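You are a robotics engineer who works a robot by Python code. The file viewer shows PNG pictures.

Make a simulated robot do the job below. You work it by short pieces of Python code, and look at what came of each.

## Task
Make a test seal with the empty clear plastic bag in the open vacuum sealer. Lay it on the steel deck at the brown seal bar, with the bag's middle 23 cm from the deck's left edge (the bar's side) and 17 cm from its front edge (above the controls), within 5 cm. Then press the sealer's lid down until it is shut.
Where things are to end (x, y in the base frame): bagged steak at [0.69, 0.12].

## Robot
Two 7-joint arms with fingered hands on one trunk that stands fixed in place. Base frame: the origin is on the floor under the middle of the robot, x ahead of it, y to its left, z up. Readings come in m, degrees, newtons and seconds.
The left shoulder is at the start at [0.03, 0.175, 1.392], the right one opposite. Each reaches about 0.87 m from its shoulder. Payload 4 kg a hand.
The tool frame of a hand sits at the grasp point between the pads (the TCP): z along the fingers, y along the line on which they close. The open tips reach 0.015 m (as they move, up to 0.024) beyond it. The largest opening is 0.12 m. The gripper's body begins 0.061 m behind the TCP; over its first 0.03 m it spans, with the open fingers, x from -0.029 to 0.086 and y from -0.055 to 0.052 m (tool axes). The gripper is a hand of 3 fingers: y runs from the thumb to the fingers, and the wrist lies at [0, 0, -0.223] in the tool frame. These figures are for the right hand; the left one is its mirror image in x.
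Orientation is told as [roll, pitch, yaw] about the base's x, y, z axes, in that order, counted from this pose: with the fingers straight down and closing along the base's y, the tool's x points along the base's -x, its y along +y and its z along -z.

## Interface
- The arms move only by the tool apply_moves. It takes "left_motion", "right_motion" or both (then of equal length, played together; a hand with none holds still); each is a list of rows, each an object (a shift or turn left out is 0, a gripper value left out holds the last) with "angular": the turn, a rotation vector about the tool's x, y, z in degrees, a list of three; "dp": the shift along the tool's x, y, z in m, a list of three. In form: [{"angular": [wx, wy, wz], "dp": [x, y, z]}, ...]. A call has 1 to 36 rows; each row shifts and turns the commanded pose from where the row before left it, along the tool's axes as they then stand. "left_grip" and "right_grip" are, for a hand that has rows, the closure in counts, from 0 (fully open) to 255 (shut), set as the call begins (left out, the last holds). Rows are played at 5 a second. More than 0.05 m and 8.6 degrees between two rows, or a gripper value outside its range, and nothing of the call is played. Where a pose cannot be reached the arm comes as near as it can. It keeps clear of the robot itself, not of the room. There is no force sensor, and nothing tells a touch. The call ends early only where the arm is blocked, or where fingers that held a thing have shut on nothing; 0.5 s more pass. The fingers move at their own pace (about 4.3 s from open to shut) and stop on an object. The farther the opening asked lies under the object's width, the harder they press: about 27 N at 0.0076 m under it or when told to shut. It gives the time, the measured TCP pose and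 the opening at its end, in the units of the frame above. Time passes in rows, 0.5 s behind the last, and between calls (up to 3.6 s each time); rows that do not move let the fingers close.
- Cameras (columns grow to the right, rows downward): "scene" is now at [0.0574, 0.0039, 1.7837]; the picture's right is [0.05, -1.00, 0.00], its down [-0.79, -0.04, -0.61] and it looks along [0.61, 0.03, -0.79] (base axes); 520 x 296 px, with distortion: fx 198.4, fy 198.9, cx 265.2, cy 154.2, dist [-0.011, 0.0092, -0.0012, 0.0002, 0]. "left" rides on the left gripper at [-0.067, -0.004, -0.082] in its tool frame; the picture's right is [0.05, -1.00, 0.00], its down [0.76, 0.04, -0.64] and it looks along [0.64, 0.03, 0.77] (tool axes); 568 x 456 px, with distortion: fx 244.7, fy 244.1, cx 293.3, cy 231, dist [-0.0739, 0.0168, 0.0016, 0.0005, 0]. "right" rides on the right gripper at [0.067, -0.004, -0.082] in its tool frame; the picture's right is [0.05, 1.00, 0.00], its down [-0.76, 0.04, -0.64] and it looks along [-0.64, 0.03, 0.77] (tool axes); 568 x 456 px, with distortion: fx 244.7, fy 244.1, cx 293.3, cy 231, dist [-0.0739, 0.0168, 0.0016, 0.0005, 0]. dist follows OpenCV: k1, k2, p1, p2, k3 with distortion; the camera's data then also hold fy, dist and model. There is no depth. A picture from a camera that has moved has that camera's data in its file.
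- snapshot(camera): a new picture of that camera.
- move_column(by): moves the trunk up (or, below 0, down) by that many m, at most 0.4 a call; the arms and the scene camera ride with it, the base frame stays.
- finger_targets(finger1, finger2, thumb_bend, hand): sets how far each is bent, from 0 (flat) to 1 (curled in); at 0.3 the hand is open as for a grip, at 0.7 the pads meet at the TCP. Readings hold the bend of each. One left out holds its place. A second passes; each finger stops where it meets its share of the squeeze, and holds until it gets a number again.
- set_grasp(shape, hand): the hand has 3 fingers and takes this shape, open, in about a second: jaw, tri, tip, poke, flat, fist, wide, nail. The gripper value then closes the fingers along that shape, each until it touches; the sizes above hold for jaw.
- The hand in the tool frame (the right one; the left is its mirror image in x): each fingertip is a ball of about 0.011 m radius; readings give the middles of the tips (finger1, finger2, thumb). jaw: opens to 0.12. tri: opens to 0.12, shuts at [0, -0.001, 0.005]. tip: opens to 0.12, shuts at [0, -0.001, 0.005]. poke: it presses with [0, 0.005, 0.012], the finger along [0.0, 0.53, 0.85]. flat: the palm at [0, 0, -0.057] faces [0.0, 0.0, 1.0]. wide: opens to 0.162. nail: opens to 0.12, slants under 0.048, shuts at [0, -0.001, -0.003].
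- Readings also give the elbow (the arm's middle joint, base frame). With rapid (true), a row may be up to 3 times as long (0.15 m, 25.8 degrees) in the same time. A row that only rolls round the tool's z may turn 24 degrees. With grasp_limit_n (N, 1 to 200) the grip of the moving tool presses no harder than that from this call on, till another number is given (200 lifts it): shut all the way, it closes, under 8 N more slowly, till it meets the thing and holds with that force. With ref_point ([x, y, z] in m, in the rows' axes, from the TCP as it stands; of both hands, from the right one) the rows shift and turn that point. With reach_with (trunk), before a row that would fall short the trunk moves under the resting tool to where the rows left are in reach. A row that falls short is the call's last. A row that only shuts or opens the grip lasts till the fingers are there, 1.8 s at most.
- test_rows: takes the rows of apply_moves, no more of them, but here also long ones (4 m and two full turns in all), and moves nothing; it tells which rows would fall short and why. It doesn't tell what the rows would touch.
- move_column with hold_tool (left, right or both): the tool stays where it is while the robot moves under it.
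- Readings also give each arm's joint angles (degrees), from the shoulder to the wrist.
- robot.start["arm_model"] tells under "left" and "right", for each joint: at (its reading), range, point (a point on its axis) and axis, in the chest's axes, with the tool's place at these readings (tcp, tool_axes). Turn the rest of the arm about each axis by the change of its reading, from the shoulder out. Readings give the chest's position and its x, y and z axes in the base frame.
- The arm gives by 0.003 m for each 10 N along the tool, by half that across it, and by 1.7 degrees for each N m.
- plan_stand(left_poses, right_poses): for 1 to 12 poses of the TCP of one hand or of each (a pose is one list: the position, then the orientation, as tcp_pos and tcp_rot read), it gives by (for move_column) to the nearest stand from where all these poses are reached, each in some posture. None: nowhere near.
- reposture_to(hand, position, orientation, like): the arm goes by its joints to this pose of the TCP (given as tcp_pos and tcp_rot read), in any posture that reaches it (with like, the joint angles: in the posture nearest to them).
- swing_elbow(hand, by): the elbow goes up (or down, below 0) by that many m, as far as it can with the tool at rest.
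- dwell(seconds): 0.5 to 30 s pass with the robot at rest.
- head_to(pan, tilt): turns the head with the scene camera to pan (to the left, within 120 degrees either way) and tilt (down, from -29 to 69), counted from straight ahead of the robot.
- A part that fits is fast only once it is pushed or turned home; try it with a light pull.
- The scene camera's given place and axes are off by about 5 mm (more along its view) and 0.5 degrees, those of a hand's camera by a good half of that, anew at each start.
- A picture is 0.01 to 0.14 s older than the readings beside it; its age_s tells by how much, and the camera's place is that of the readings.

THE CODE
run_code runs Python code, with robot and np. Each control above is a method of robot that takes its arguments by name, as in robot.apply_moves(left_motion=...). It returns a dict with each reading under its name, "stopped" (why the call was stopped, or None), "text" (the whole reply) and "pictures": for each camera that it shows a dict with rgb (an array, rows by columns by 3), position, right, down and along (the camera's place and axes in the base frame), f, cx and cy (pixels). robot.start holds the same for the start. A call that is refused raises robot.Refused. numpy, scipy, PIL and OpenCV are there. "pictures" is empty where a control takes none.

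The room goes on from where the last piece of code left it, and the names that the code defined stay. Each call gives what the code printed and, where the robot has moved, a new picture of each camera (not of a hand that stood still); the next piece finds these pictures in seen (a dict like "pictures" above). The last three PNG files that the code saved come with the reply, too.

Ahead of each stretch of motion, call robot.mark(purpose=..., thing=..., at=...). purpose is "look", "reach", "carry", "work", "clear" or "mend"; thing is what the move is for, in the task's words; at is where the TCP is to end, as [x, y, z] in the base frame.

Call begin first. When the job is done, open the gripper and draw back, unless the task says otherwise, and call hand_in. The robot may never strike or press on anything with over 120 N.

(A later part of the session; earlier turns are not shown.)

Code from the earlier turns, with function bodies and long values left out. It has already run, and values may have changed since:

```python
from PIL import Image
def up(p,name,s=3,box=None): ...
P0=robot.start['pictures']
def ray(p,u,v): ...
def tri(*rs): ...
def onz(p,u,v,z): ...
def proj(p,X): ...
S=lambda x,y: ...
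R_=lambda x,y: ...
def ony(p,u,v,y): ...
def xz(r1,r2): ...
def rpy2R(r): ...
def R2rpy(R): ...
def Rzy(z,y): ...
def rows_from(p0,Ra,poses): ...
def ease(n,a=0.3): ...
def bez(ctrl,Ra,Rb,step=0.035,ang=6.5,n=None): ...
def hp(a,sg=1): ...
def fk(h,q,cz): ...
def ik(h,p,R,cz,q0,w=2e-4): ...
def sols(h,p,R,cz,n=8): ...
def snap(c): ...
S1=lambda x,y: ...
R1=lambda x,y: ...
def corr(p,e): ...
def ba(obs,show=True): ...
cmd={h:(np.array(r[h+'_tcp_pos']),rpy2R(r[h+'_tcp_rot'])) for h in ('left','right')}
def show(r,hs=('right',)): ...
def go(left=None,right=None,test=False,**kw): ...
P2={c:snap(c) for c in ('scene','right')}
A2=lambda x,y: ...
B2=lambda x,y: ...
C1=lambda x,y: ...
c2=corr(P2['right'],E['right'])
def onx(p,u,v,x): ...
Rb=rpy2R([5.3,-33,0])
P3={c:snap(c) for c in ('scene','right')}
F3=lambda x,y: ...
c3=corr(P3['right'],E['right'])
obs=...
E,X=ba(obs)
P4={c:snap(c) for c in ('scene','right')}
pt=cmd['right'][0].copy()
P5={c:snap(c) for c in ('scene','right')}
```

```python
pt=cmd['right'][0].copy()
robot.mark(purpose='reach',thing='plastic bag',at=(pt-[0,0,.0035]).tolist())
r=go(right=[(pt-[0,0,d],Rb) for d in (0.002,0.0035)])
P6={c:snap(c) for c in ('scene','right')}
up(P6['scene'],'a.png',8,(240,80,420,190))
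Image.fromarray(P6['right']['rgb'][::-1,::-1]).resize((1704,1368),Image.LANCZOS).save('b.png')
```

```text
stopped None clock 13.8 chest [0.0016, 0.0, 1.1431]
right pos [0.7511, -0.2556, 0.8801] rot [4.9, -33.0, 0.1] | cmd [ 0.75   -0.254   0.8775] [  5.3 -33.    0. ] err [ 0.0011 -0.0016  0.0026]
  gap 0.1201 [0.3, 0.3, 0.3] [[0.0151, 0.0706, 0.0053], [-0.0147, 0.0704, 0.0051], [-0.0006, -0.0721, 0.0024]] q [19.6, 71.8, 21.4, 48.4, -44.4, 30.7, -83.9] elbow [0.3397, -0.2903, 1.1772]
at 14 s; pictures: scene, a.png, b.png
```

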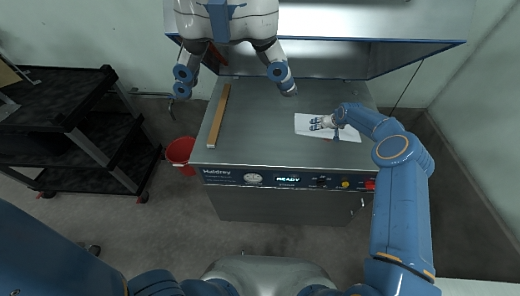

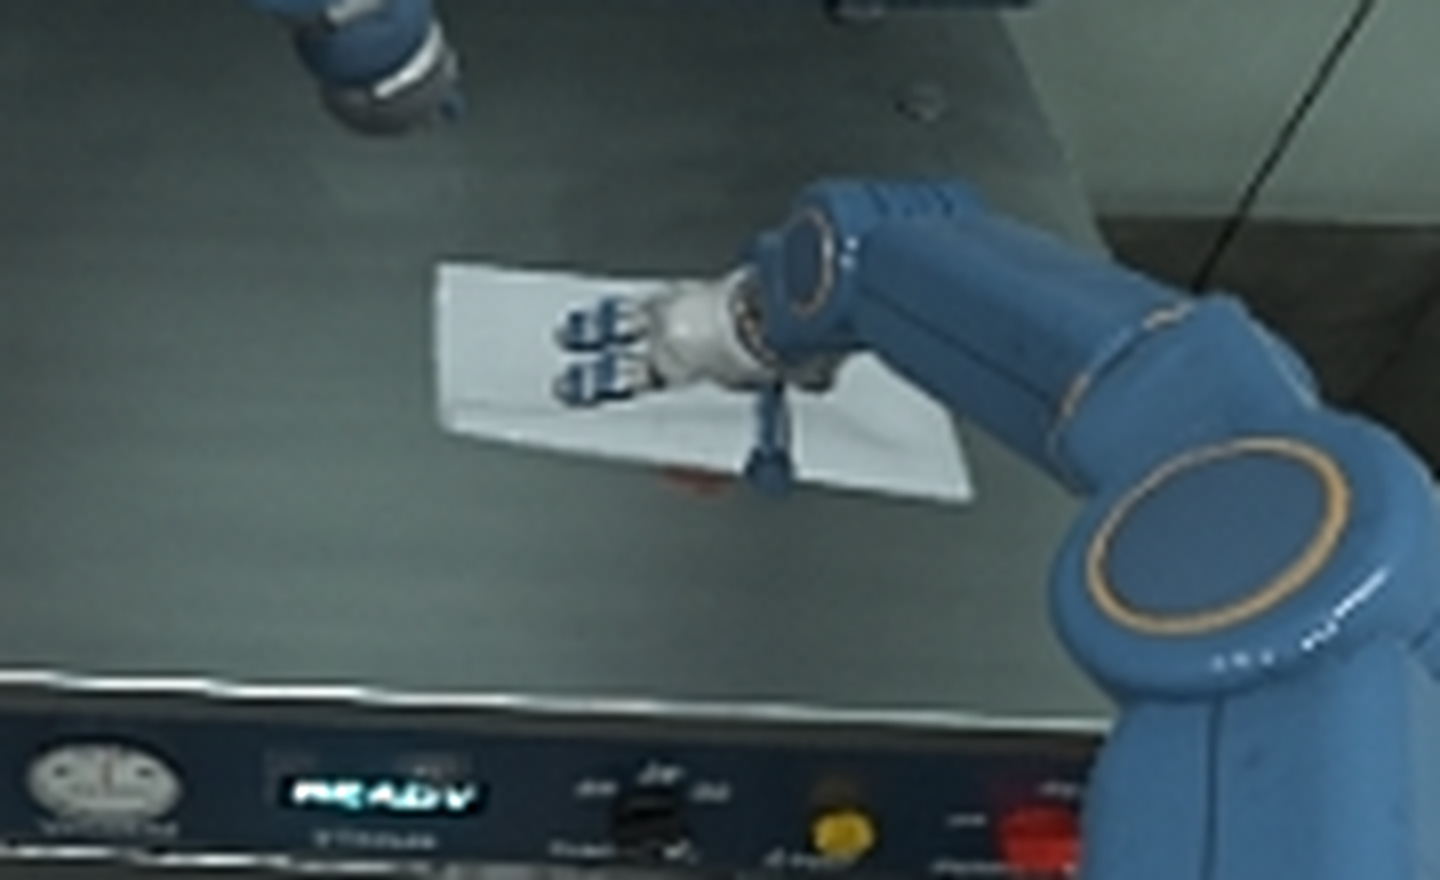

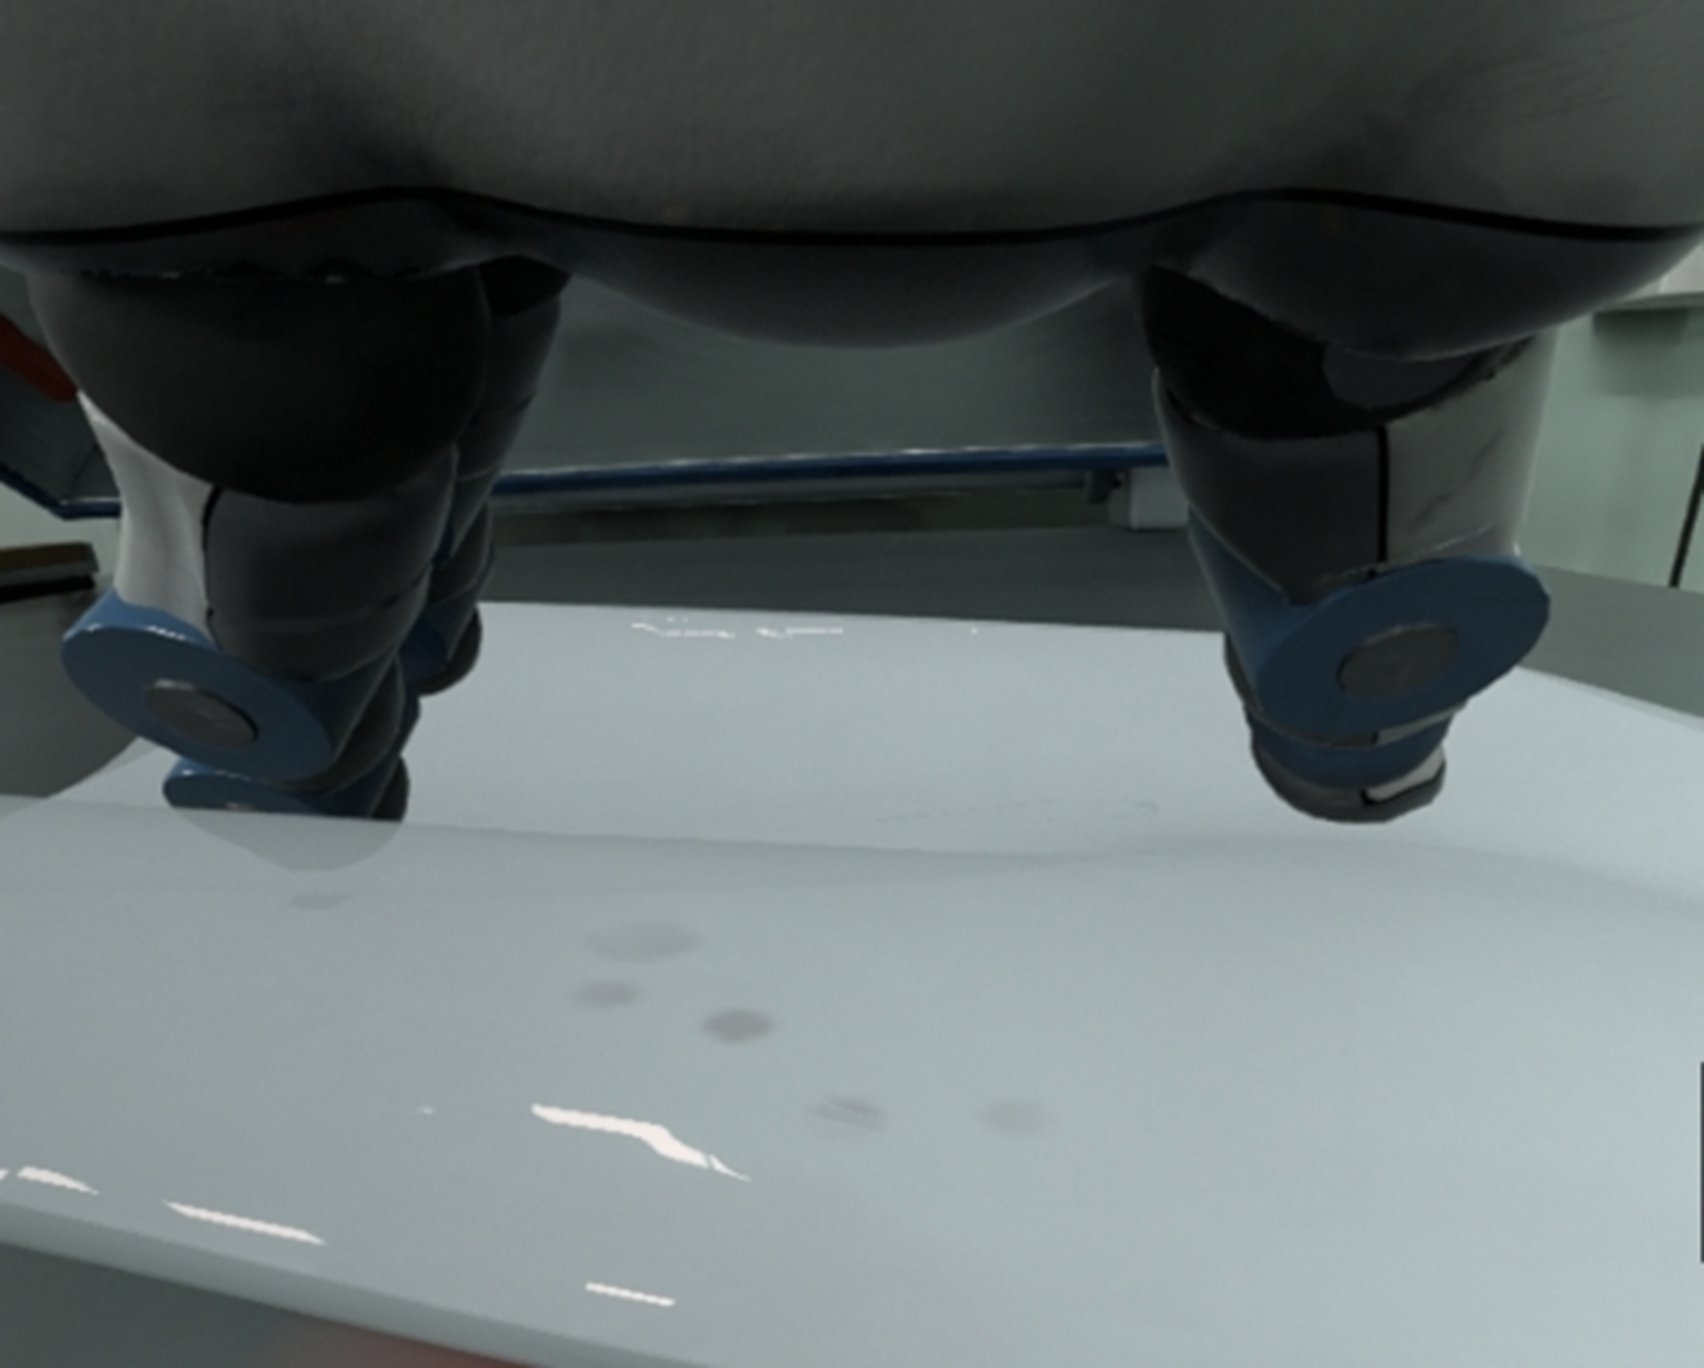

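```python
pt=cmd['right'][0].copy()
pe=np.array([0.688,0.12,0.8775])
Rb2=rpy2R([4.9,-33,0])
robot.mark(purpose='carry',thing='plastic bag',at=pe.tolist())
r=go(right=bez([pt,pt+(pe-pt)*0.25],Rb,Rb2,step=0.018))
P7={c:snap(c) for c in ('scene','right')}
up(P7['scene'],'a.png',8,(220,80,400,190))
Image.fromarray(P7['right']['rgb'][::-1,::-1]).resize((1136,912),Image.LANCZOS).save('b.png')
```

```text
stopped None clock 15.6 chest [0.0017, -0.0001, 1.1431]
right pos [0.7357, -0.1619, 0.8793] rot [4.4, -33.0, 0.3] | cmd [ 0.7345 -0.1605  0.8775] [  4.9 -33.   -0. ] err [ 0.0012 -0.0014  0.0018]
  gap 0.1195 [0.3, 0.3, 0.27] [[0.0149, 0.0705, 0.0041], [-0.0147, 0.0704, 0.0051], [0.0, -0.0713, 0.0029]] q [7.5, 68.2, 9.1, 60.5, -48.1, 22.9, -64.1] elbow [0.3482, -0.2391, 1.2162]
at 16 s; pictures: scene, right, a.png, b.png
```

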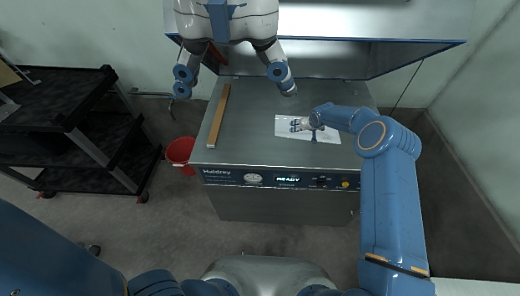

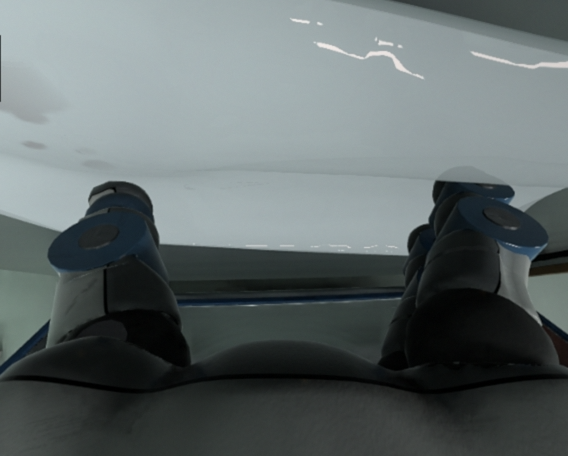

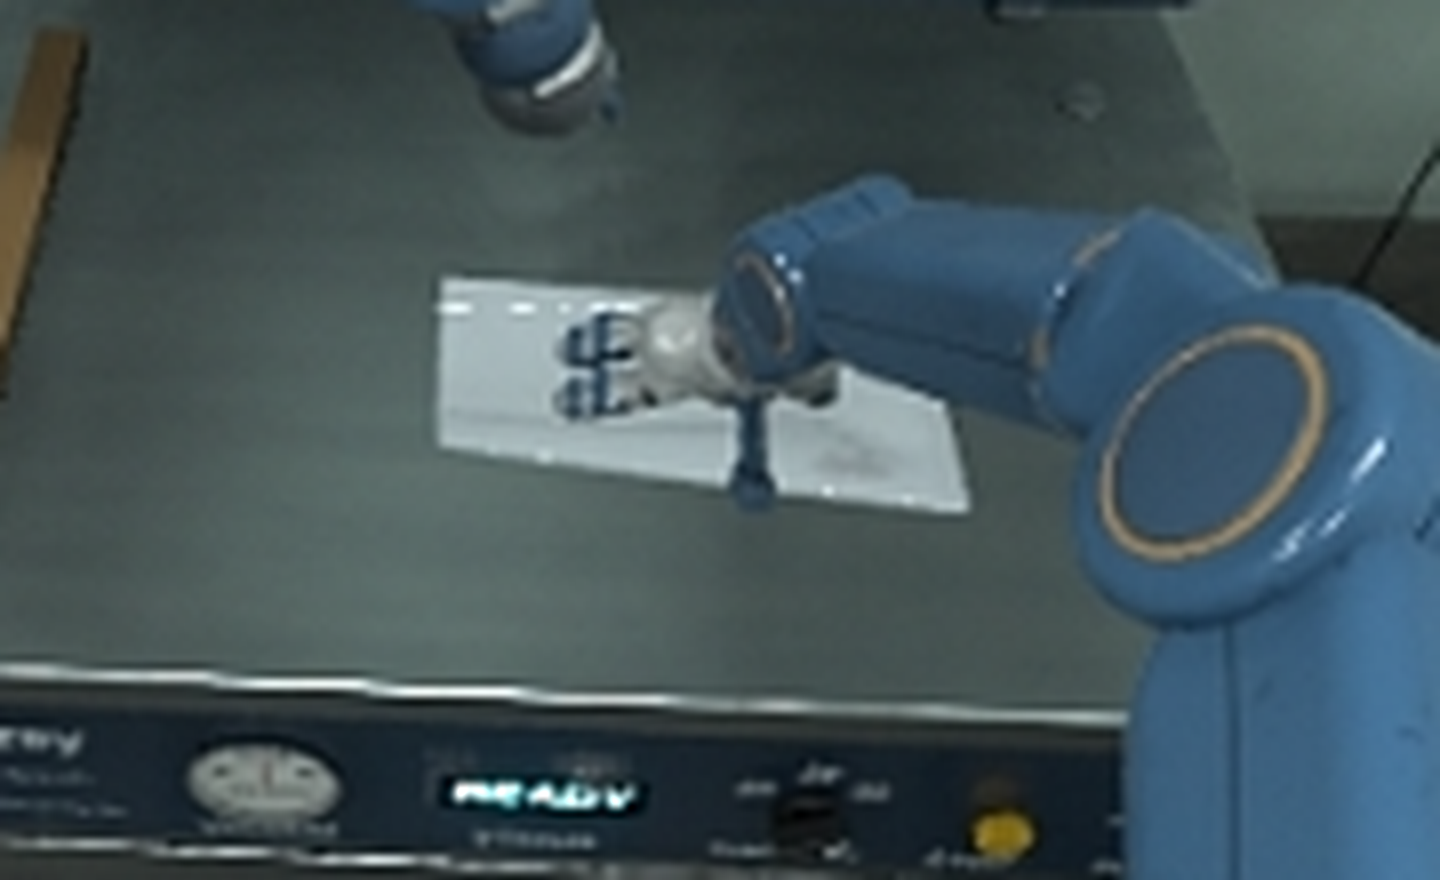

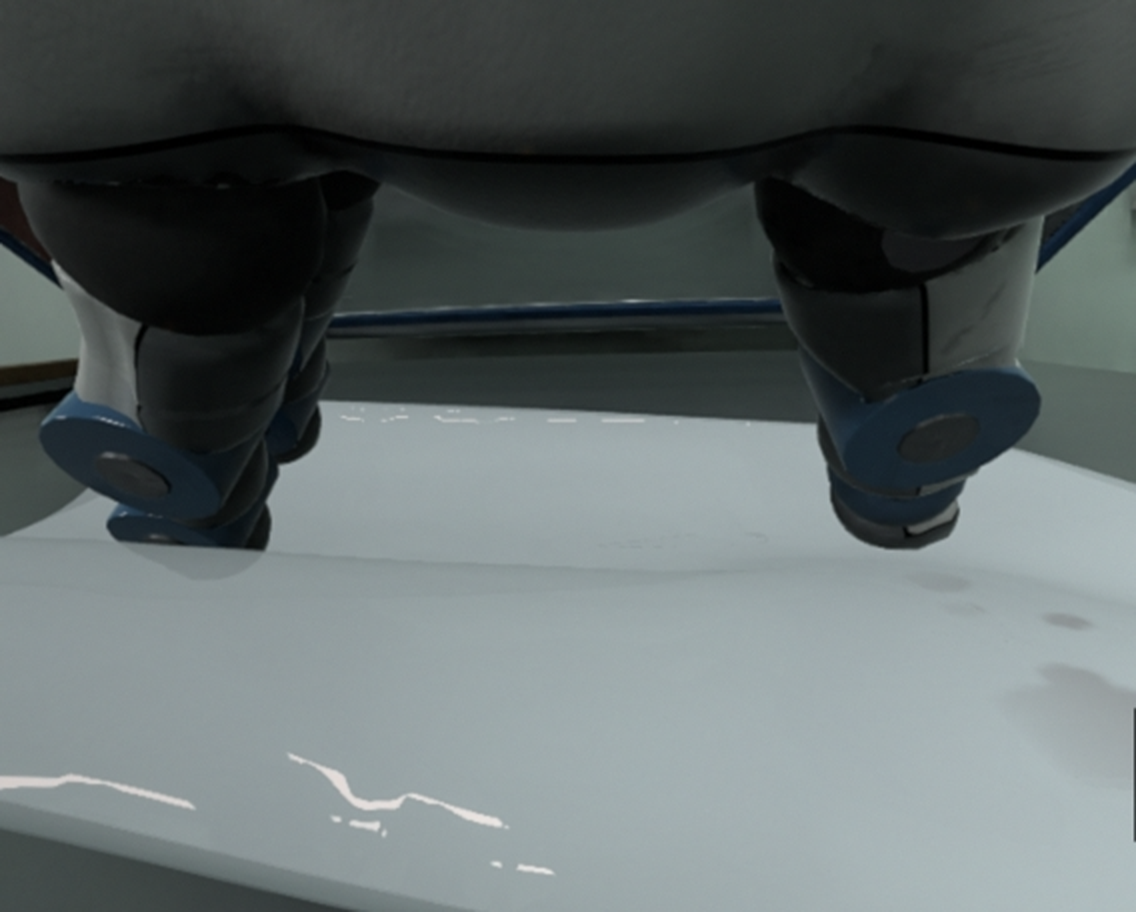

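```python
pt=cmd['right'][0].copy()
pe=np.array([0.688,0.102,0.8775])
robot.mark(purpose='carry',thing='plastic bag',at=pe.tolist())
r=go(right=bez([pt,pe],Rb2,Rb2,step=0.022))
P8={c:snap(c) for c in ('scene','right')}
up(P8['scene'],'a.png',9,(170,70,340,190))
Image.fromarray(P8['right']['rgb'][::-1,::-1]).resize((1704,1368),Image.LANCZOS).save('b.png')
```

```text
stopped None clock 19.2 chest [0.0003, -0.0, 1.1413]
right pos [0.6891, 0.0987, 0.8804] rot [3.8, -33.2, 0.8] | cmd [0.688  0.102  0.8775] [  4.9 -33.    0. ] err [ 0.0011 -0.0033  0.0029]
  gap 0.118 [0.3, 0.3, 0.32] [[0.0149, 0.0705, 0.0041], [-0.0147, 0.0704, 0.0051], [0.0006, -0.0639, 0.0066]] q [-23.5, 79.1, -3.4, 55.0, -50.1, 28.4, -33.0] elbow [0.3374, -0.059, 1.2126]
at 19 s; pictures: scene, right, a.png, b.png
```

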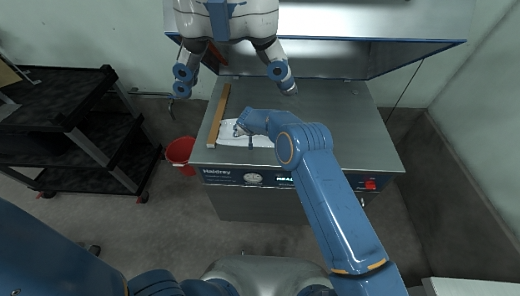

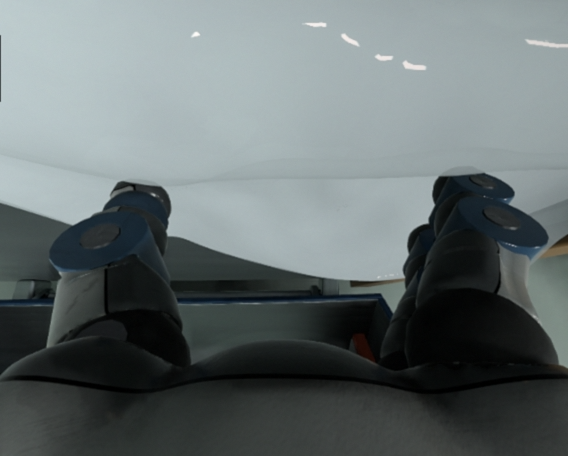

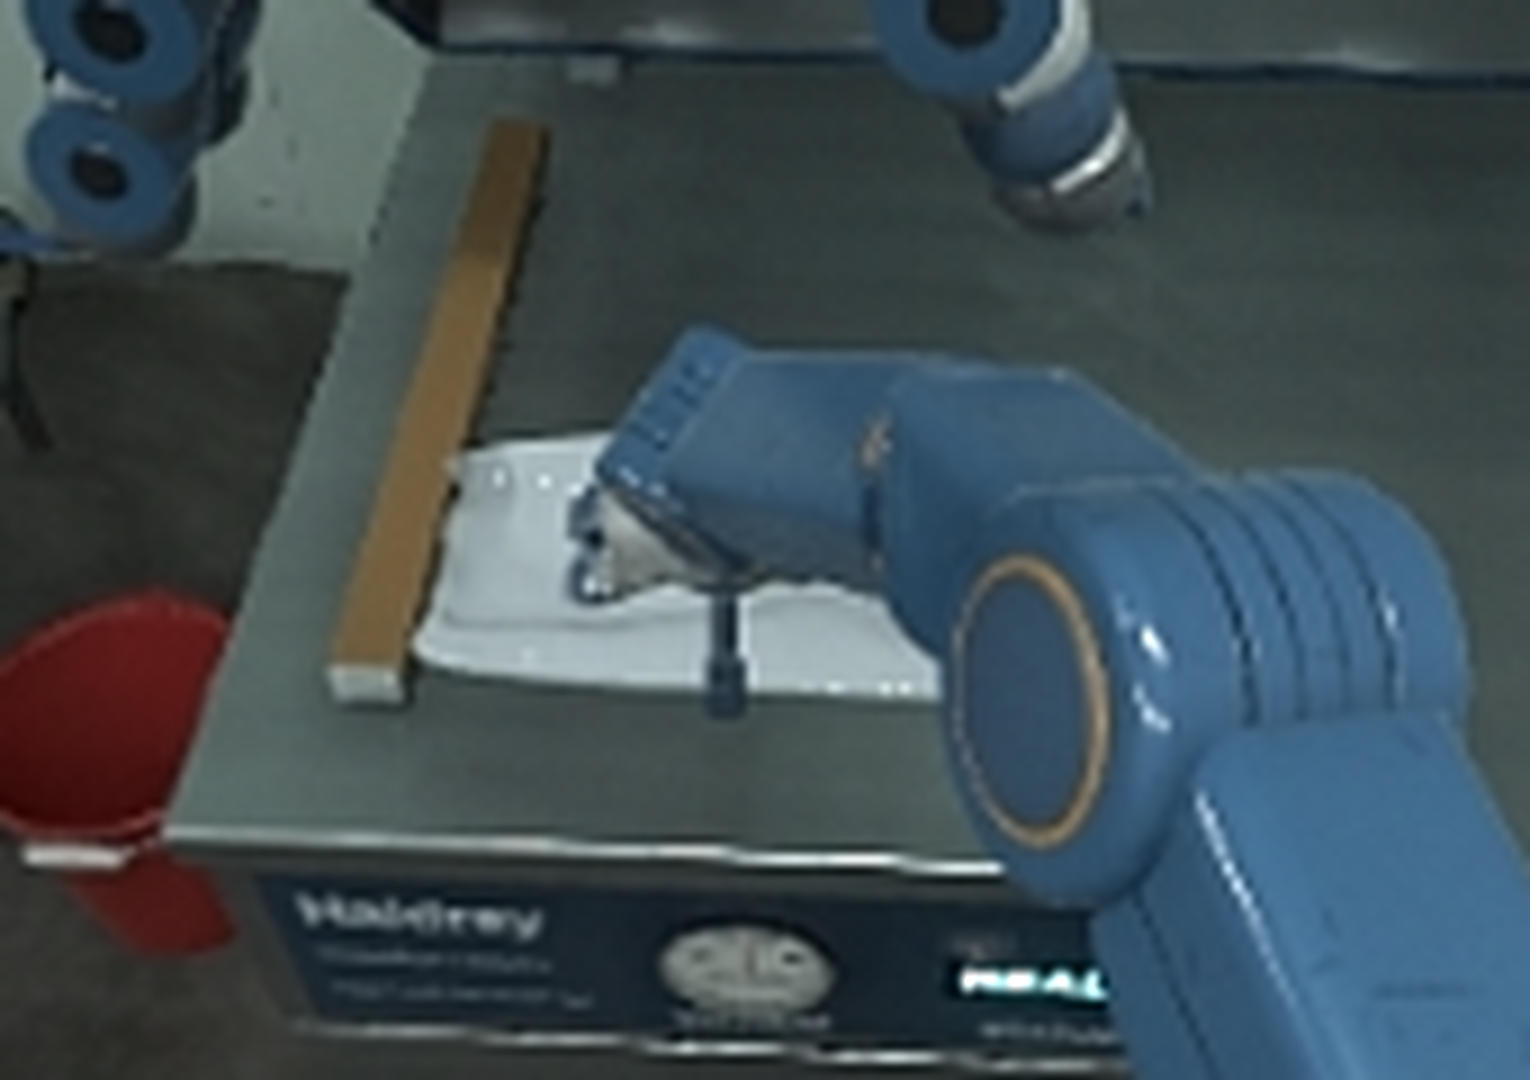

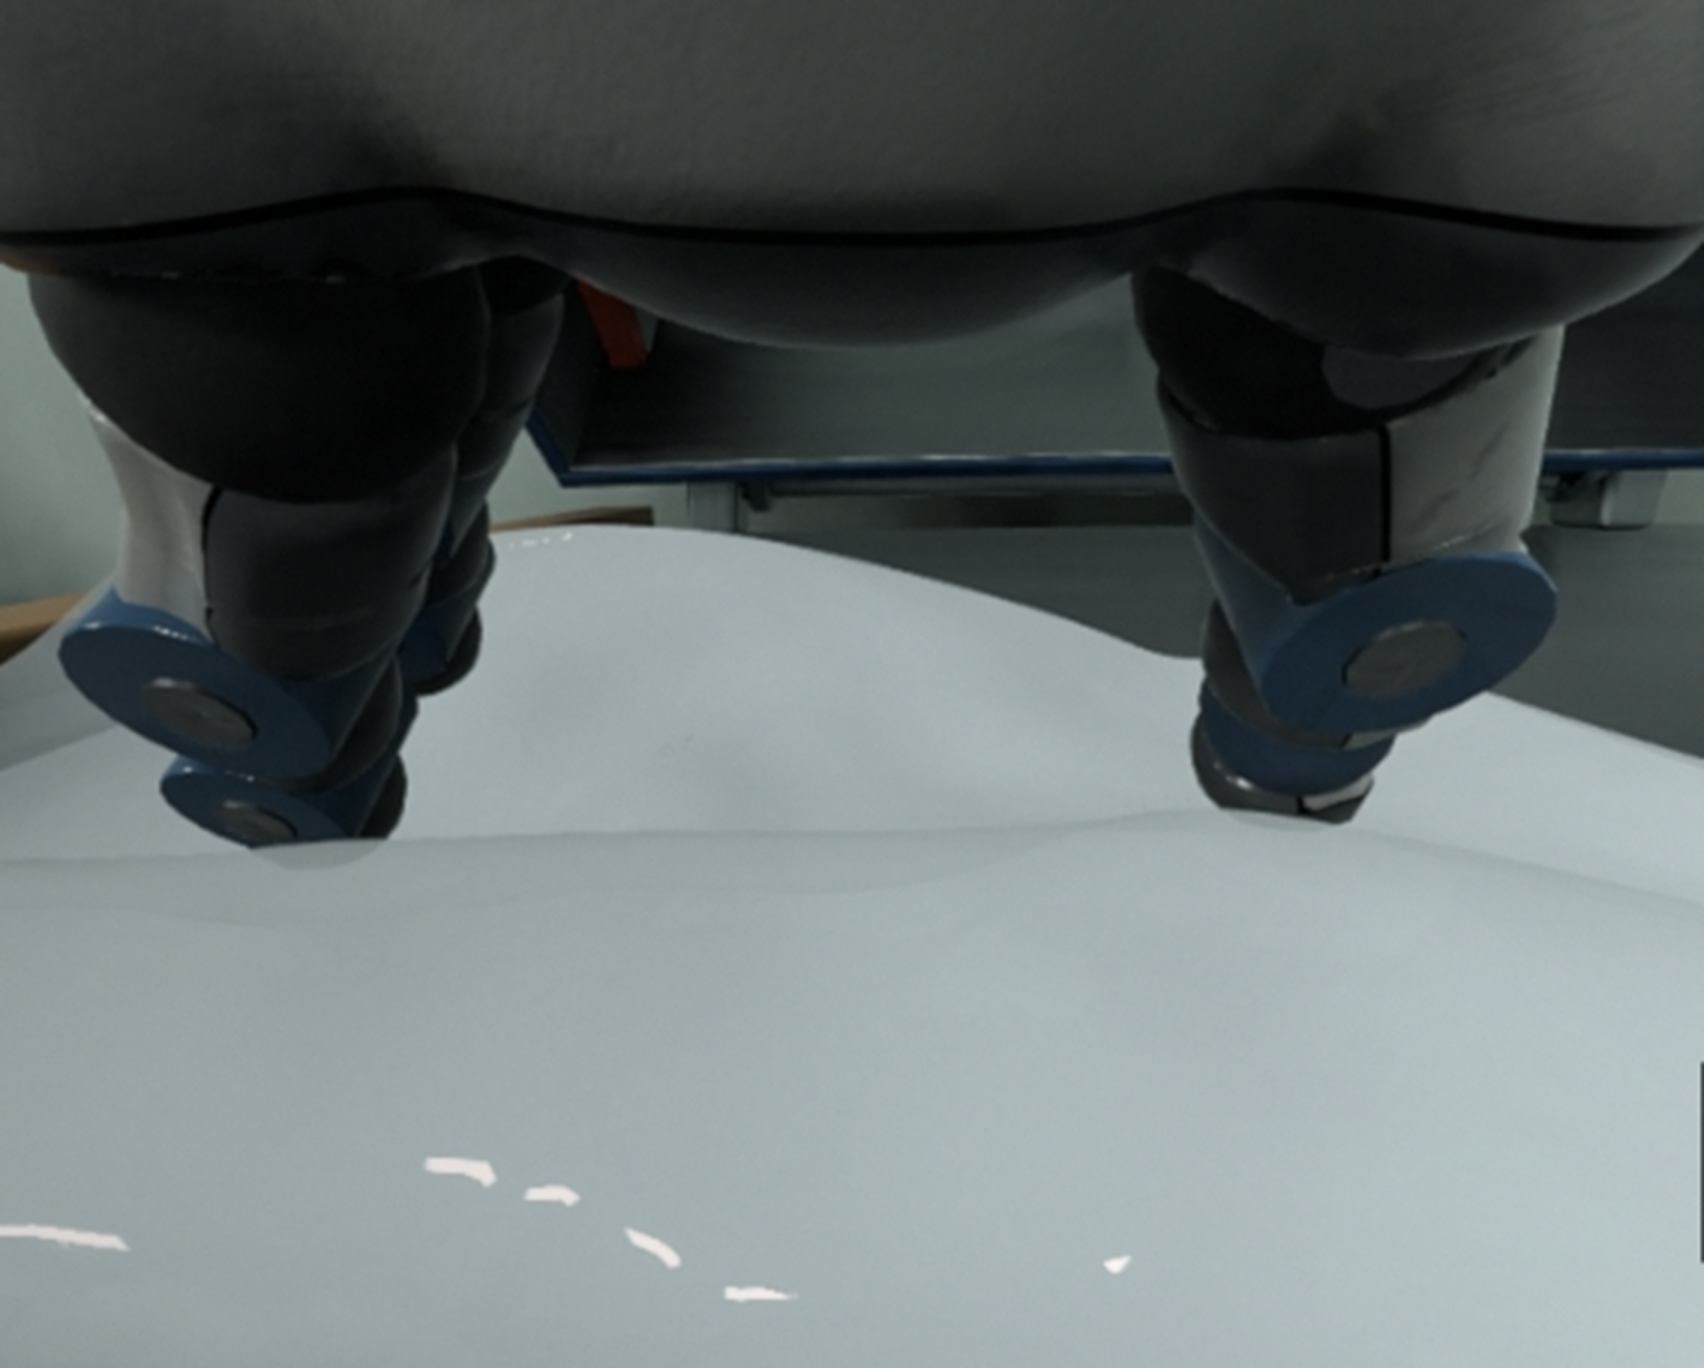

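```python
pt=cmd['right'][0].copy()
pe=np.array([0.585,0.0,1.0])
path=[(pt+[0,-0.002,d],Rb2) for d in (0.002,0.004,0.007,0.011,0.016,0.023)]
path+=bez([path[-1][0],[0.68,0.09,0.96],pe],Rb2,rpy2R([0,-35,0]),step=0.035)
robot.mark(purpose='clear',thing='plastic bag',at=pe.tolist())
r=go(right=path)
P9={c:snap(c) for c in ('scene','right')}
up(P9['scene'],'a.png',9,(170,70,340,190))
Image.fromarray(P9['right']['rgb'][::-1,::-1]).resize((1704,1368),Image.LANCZOS).save('b.png')
```

```text
stopped None clock 22.2 chest [-0.0004, 0.0002, 1.1404]
right pos [0.5846, -0.0013, 0.9995] rot [-0.1, -34.9, 0.0] | cmd [0.585 0.    1.   ] [ -0. -35.   0.] err [-0.0004 -0.0013 -0.0005]
  gap 0.1197 [0.3, 0.3, 0.27] [[0.0149, 0.0705, 0.0041], [-0.0147, 0.0704, 0.0051], [0.0002, -0.0723, 0.0028]] q [-38.6, 46.9, -21.8, 100.8, -59.6, 17.4, -14.4] elbow [0.2478, -0.0976, 1.3849]
at 22 s; pictures: scene, right, a.png, b.png
```

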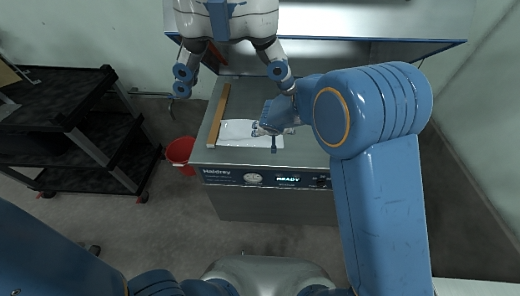

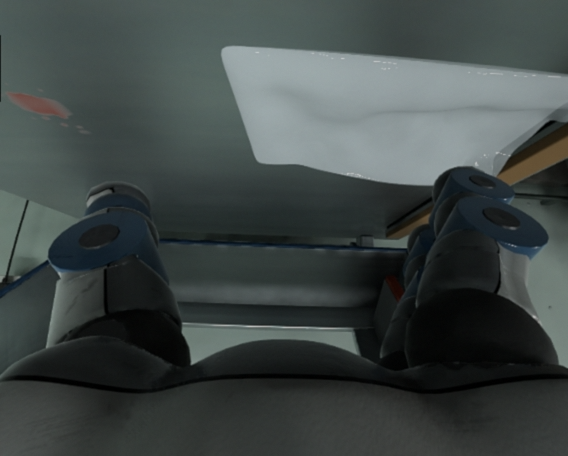

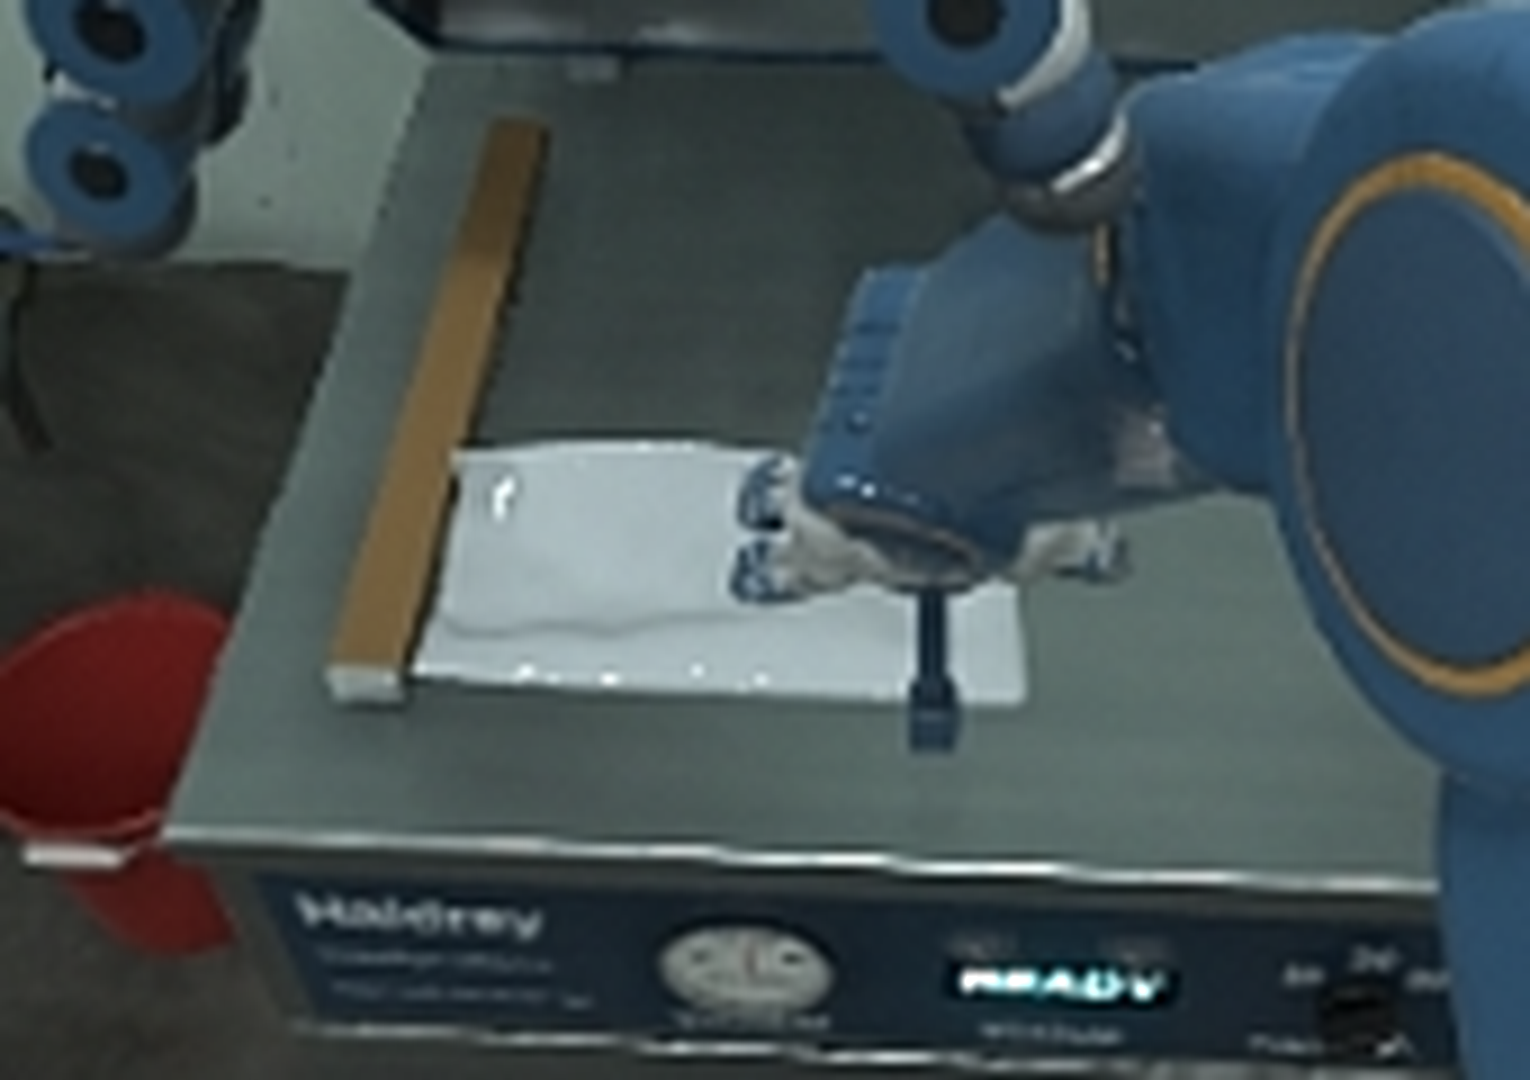

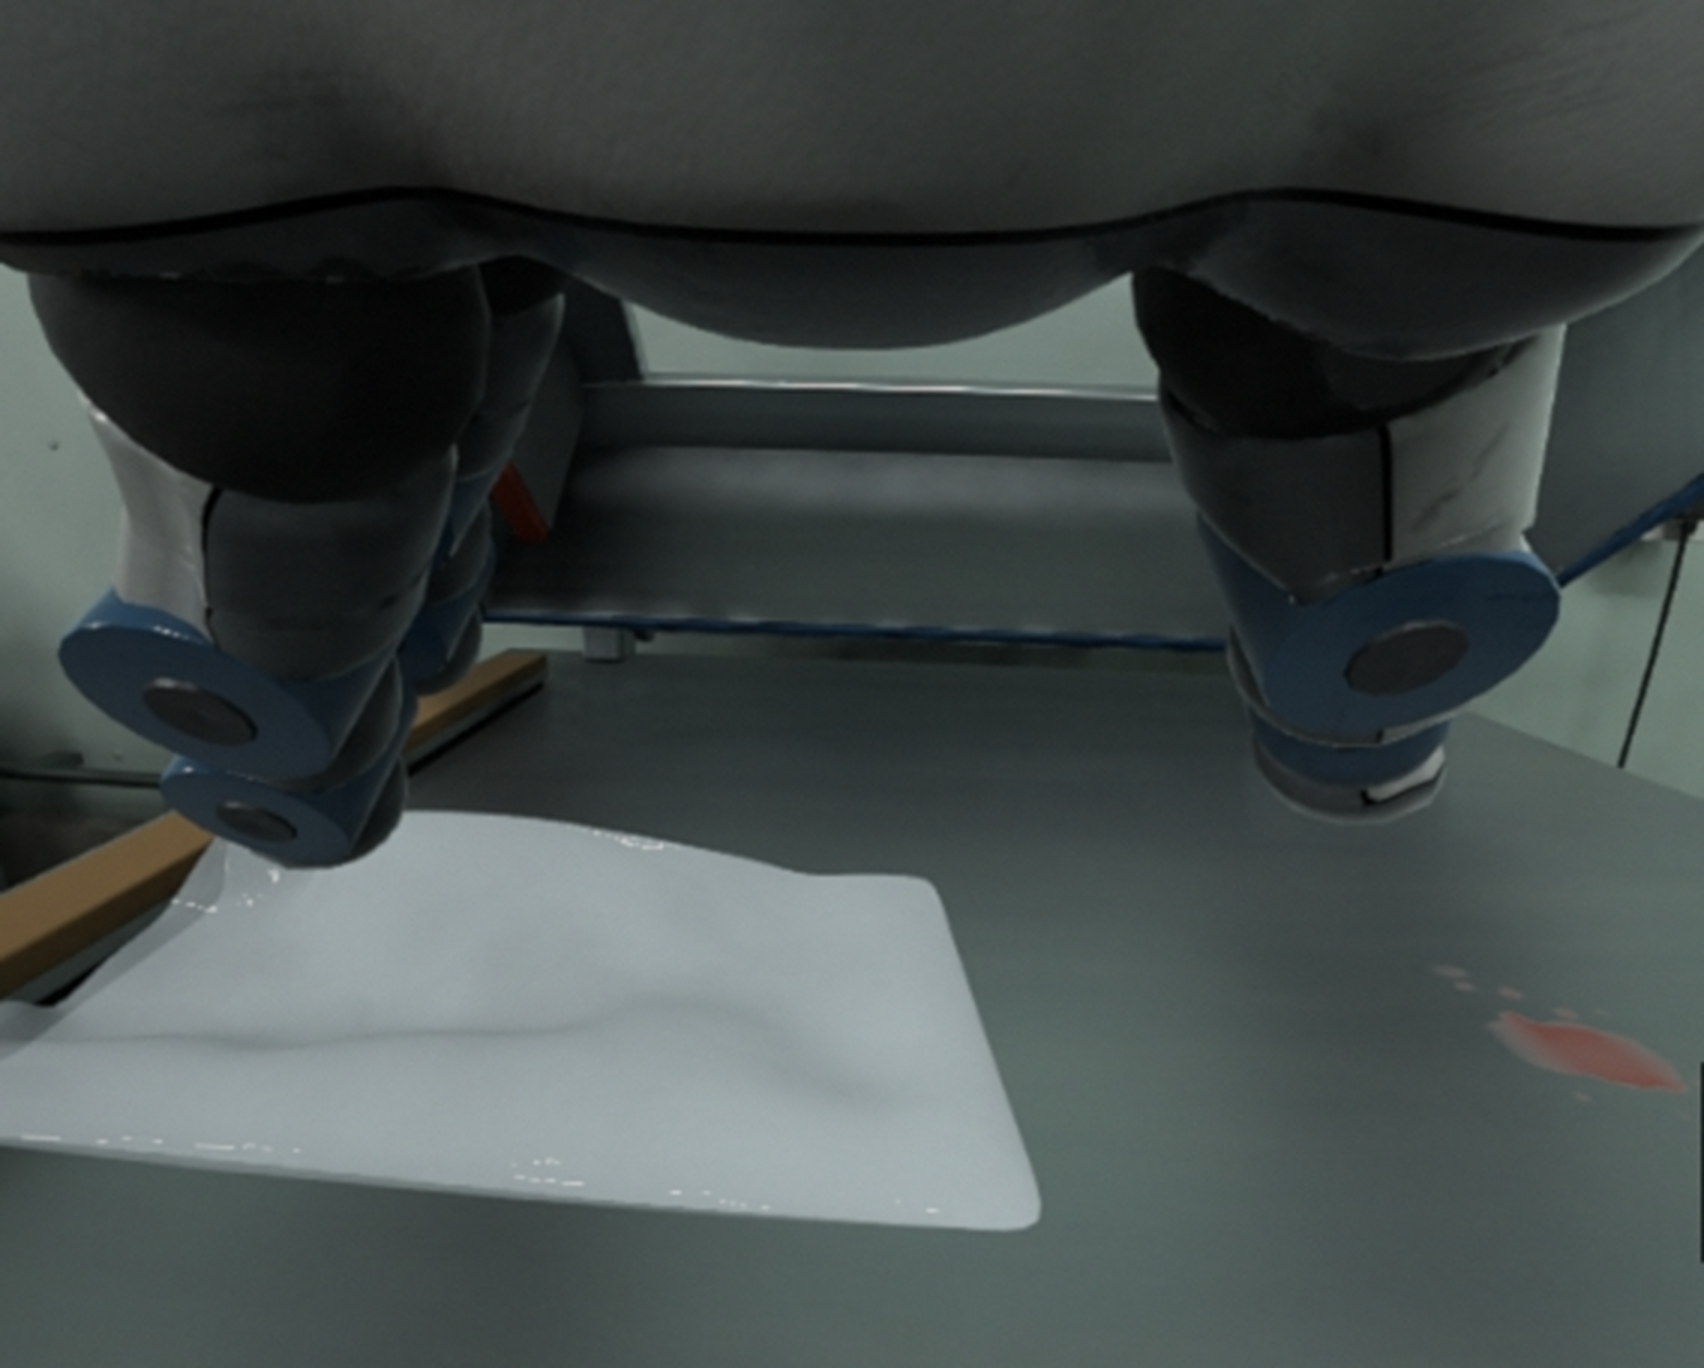

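```python
s9=corr(P9['scene'],E['scene']);c9=corr(P9['right'],E['right'])
S9=lambda x,y:(170+x/9-.5,70+y/9-.5)
FR=tri(ray(s9,*S9(1027,703)),ray(c9,*F3(1042,1230)));print('FR',FR)
BR=onz(c9,*F3(934,878),0.864);FL=onz(s9,*S9(413,673),0.872);BL=onz(s9,*S9(452,452),0.885)
print(BR,FL,BL,'middle',(FR[0]+BR+FL+BL)/4,'deck FL',onz(s9,*S9(163,830),0.86))
s0=corr(P0['scene'],E['scene']);r0=corr(P0['right'],E['right'])
print('deck front',xz(ray(s0,*S(720,986)),ray(r0,*R_(840,313))))
print('lid gasket',xz(ray(s0,*S(790,460)),ray(r0,*R_(840,900))))
print('handle',xz(ray(s0,*S(850,275)),ray(r0,*R_(840,1130))))
print('lid top line',xz(ray(s0,*S(850,127)),ray(r0,*R_(840,1316))))
print('lid top edge',xz(ray(s0,*S(850,97)),ray(r0,*R_(840,1352))))
for z in (1.39,1.40,1.41,1.42): print(onz(s0,*S(362,260),z),onz(r0,*R_(327,1112),z))
s2=corr(P2['scene'],E['scene']);c2=corr(P2['right'],E['right']);c8=corr(P8['right'],E['right']);c3=corr(P3['right'],E['right'])
print('gasket BR',tri(ray(s2,1110/3-.5,240/3-.5),ray(c2,*A2(563,1225))))
print('gasket BL',tri(ray(s2,656/3-.5,228/3-.5),ray(c8,*F3(562,486)),ray(c3,*F3(68,541))))
print('hingeL foot',tri(ray(c9,*F3(620,661)),ray(c8,*F3(735,537))), onz(c9,*F3(620,661),.86))
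Image.fromarray(np.clip(P8['right']['rgb'][::-1,::-1]*2.,0,255).astype(np.uint8)).crop((170,130,330,200)).resize((1600,700),Image.LANCZOS).save('a.png')
Image.fromarray(np.clip(P6['right']['rgb'][::-1,::-1]*2.,0,255).astype(np.uint8)).crop((280,130,440,200)).resize((1600,700),Image.LANCZOS).save('b.png')
up(P0['right'],'c.png',20,(205,270,265,310))
```

```text
FR (array([ 0.6167, -0.0536,  0.8586]), [0.0016233561960610722, 0.0016233561960610733])
[ 0.7677 -0.0414  0.864 ] [0.6111 0.2458 0.872 ] [0.7532 0.2513 0.885 ] middle [0.6872 0.1005 0.8699] deck FL [0.5206 0.3469 0.86  ]
deck front (array([ 0.5338, -0.1055,  0.8351]), array([ 0.5338, -0.1076,  0.8351]))
lid gasket (array([ 0.6554, -0.1044,  1.3102]), array([ 0.6554, -0.1324,  1.3102]))
handle (array([ 0.7053, -0.1284,  1.4053]), array([ 0.7053, -0.134 ,  1.4053]))
lid top line (array([ 0.7783, -0.1258,  1.4556]), array([ 0.7783, -0.129 ,  1.4556]))
lid top edge (array([ 0.7839, -0.1237,  1.4699]), array([ 0.7839, -0.1294,  1.4699]))
[0.7319 0.1641 1.39  ] [ 0.7258 -0.3677  1.39  ]
[0.7148 0.16   1.4   ] [ 0.7115 -0.3631  1.4   ]
[0.6978 0.1559 1.41  ] [ 0.6972 -0.3584  1.41  ]
[0.6808 0.1518 1.42  ] [ 0.6829 -0.3538  1.42  ]
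gasket BR (array([ 1.1158, -0.5413,  0.9   ]), [0.004686797191321, 0.004686797191320869])
gasket BL (array([1.0994, 0.3246, 0.9046]), [0.0017926674060837586, 0.0022233129032177127, 0.0011688978843469398])
hingeL foot (array([1.145 , 0.2144, 0.8597]), [0.0010578084644533162, 0.001057808464453169]) [1.1459 0.2156 0.86  ]
at 22 s; pictures: a.png, b.png, c.png
```

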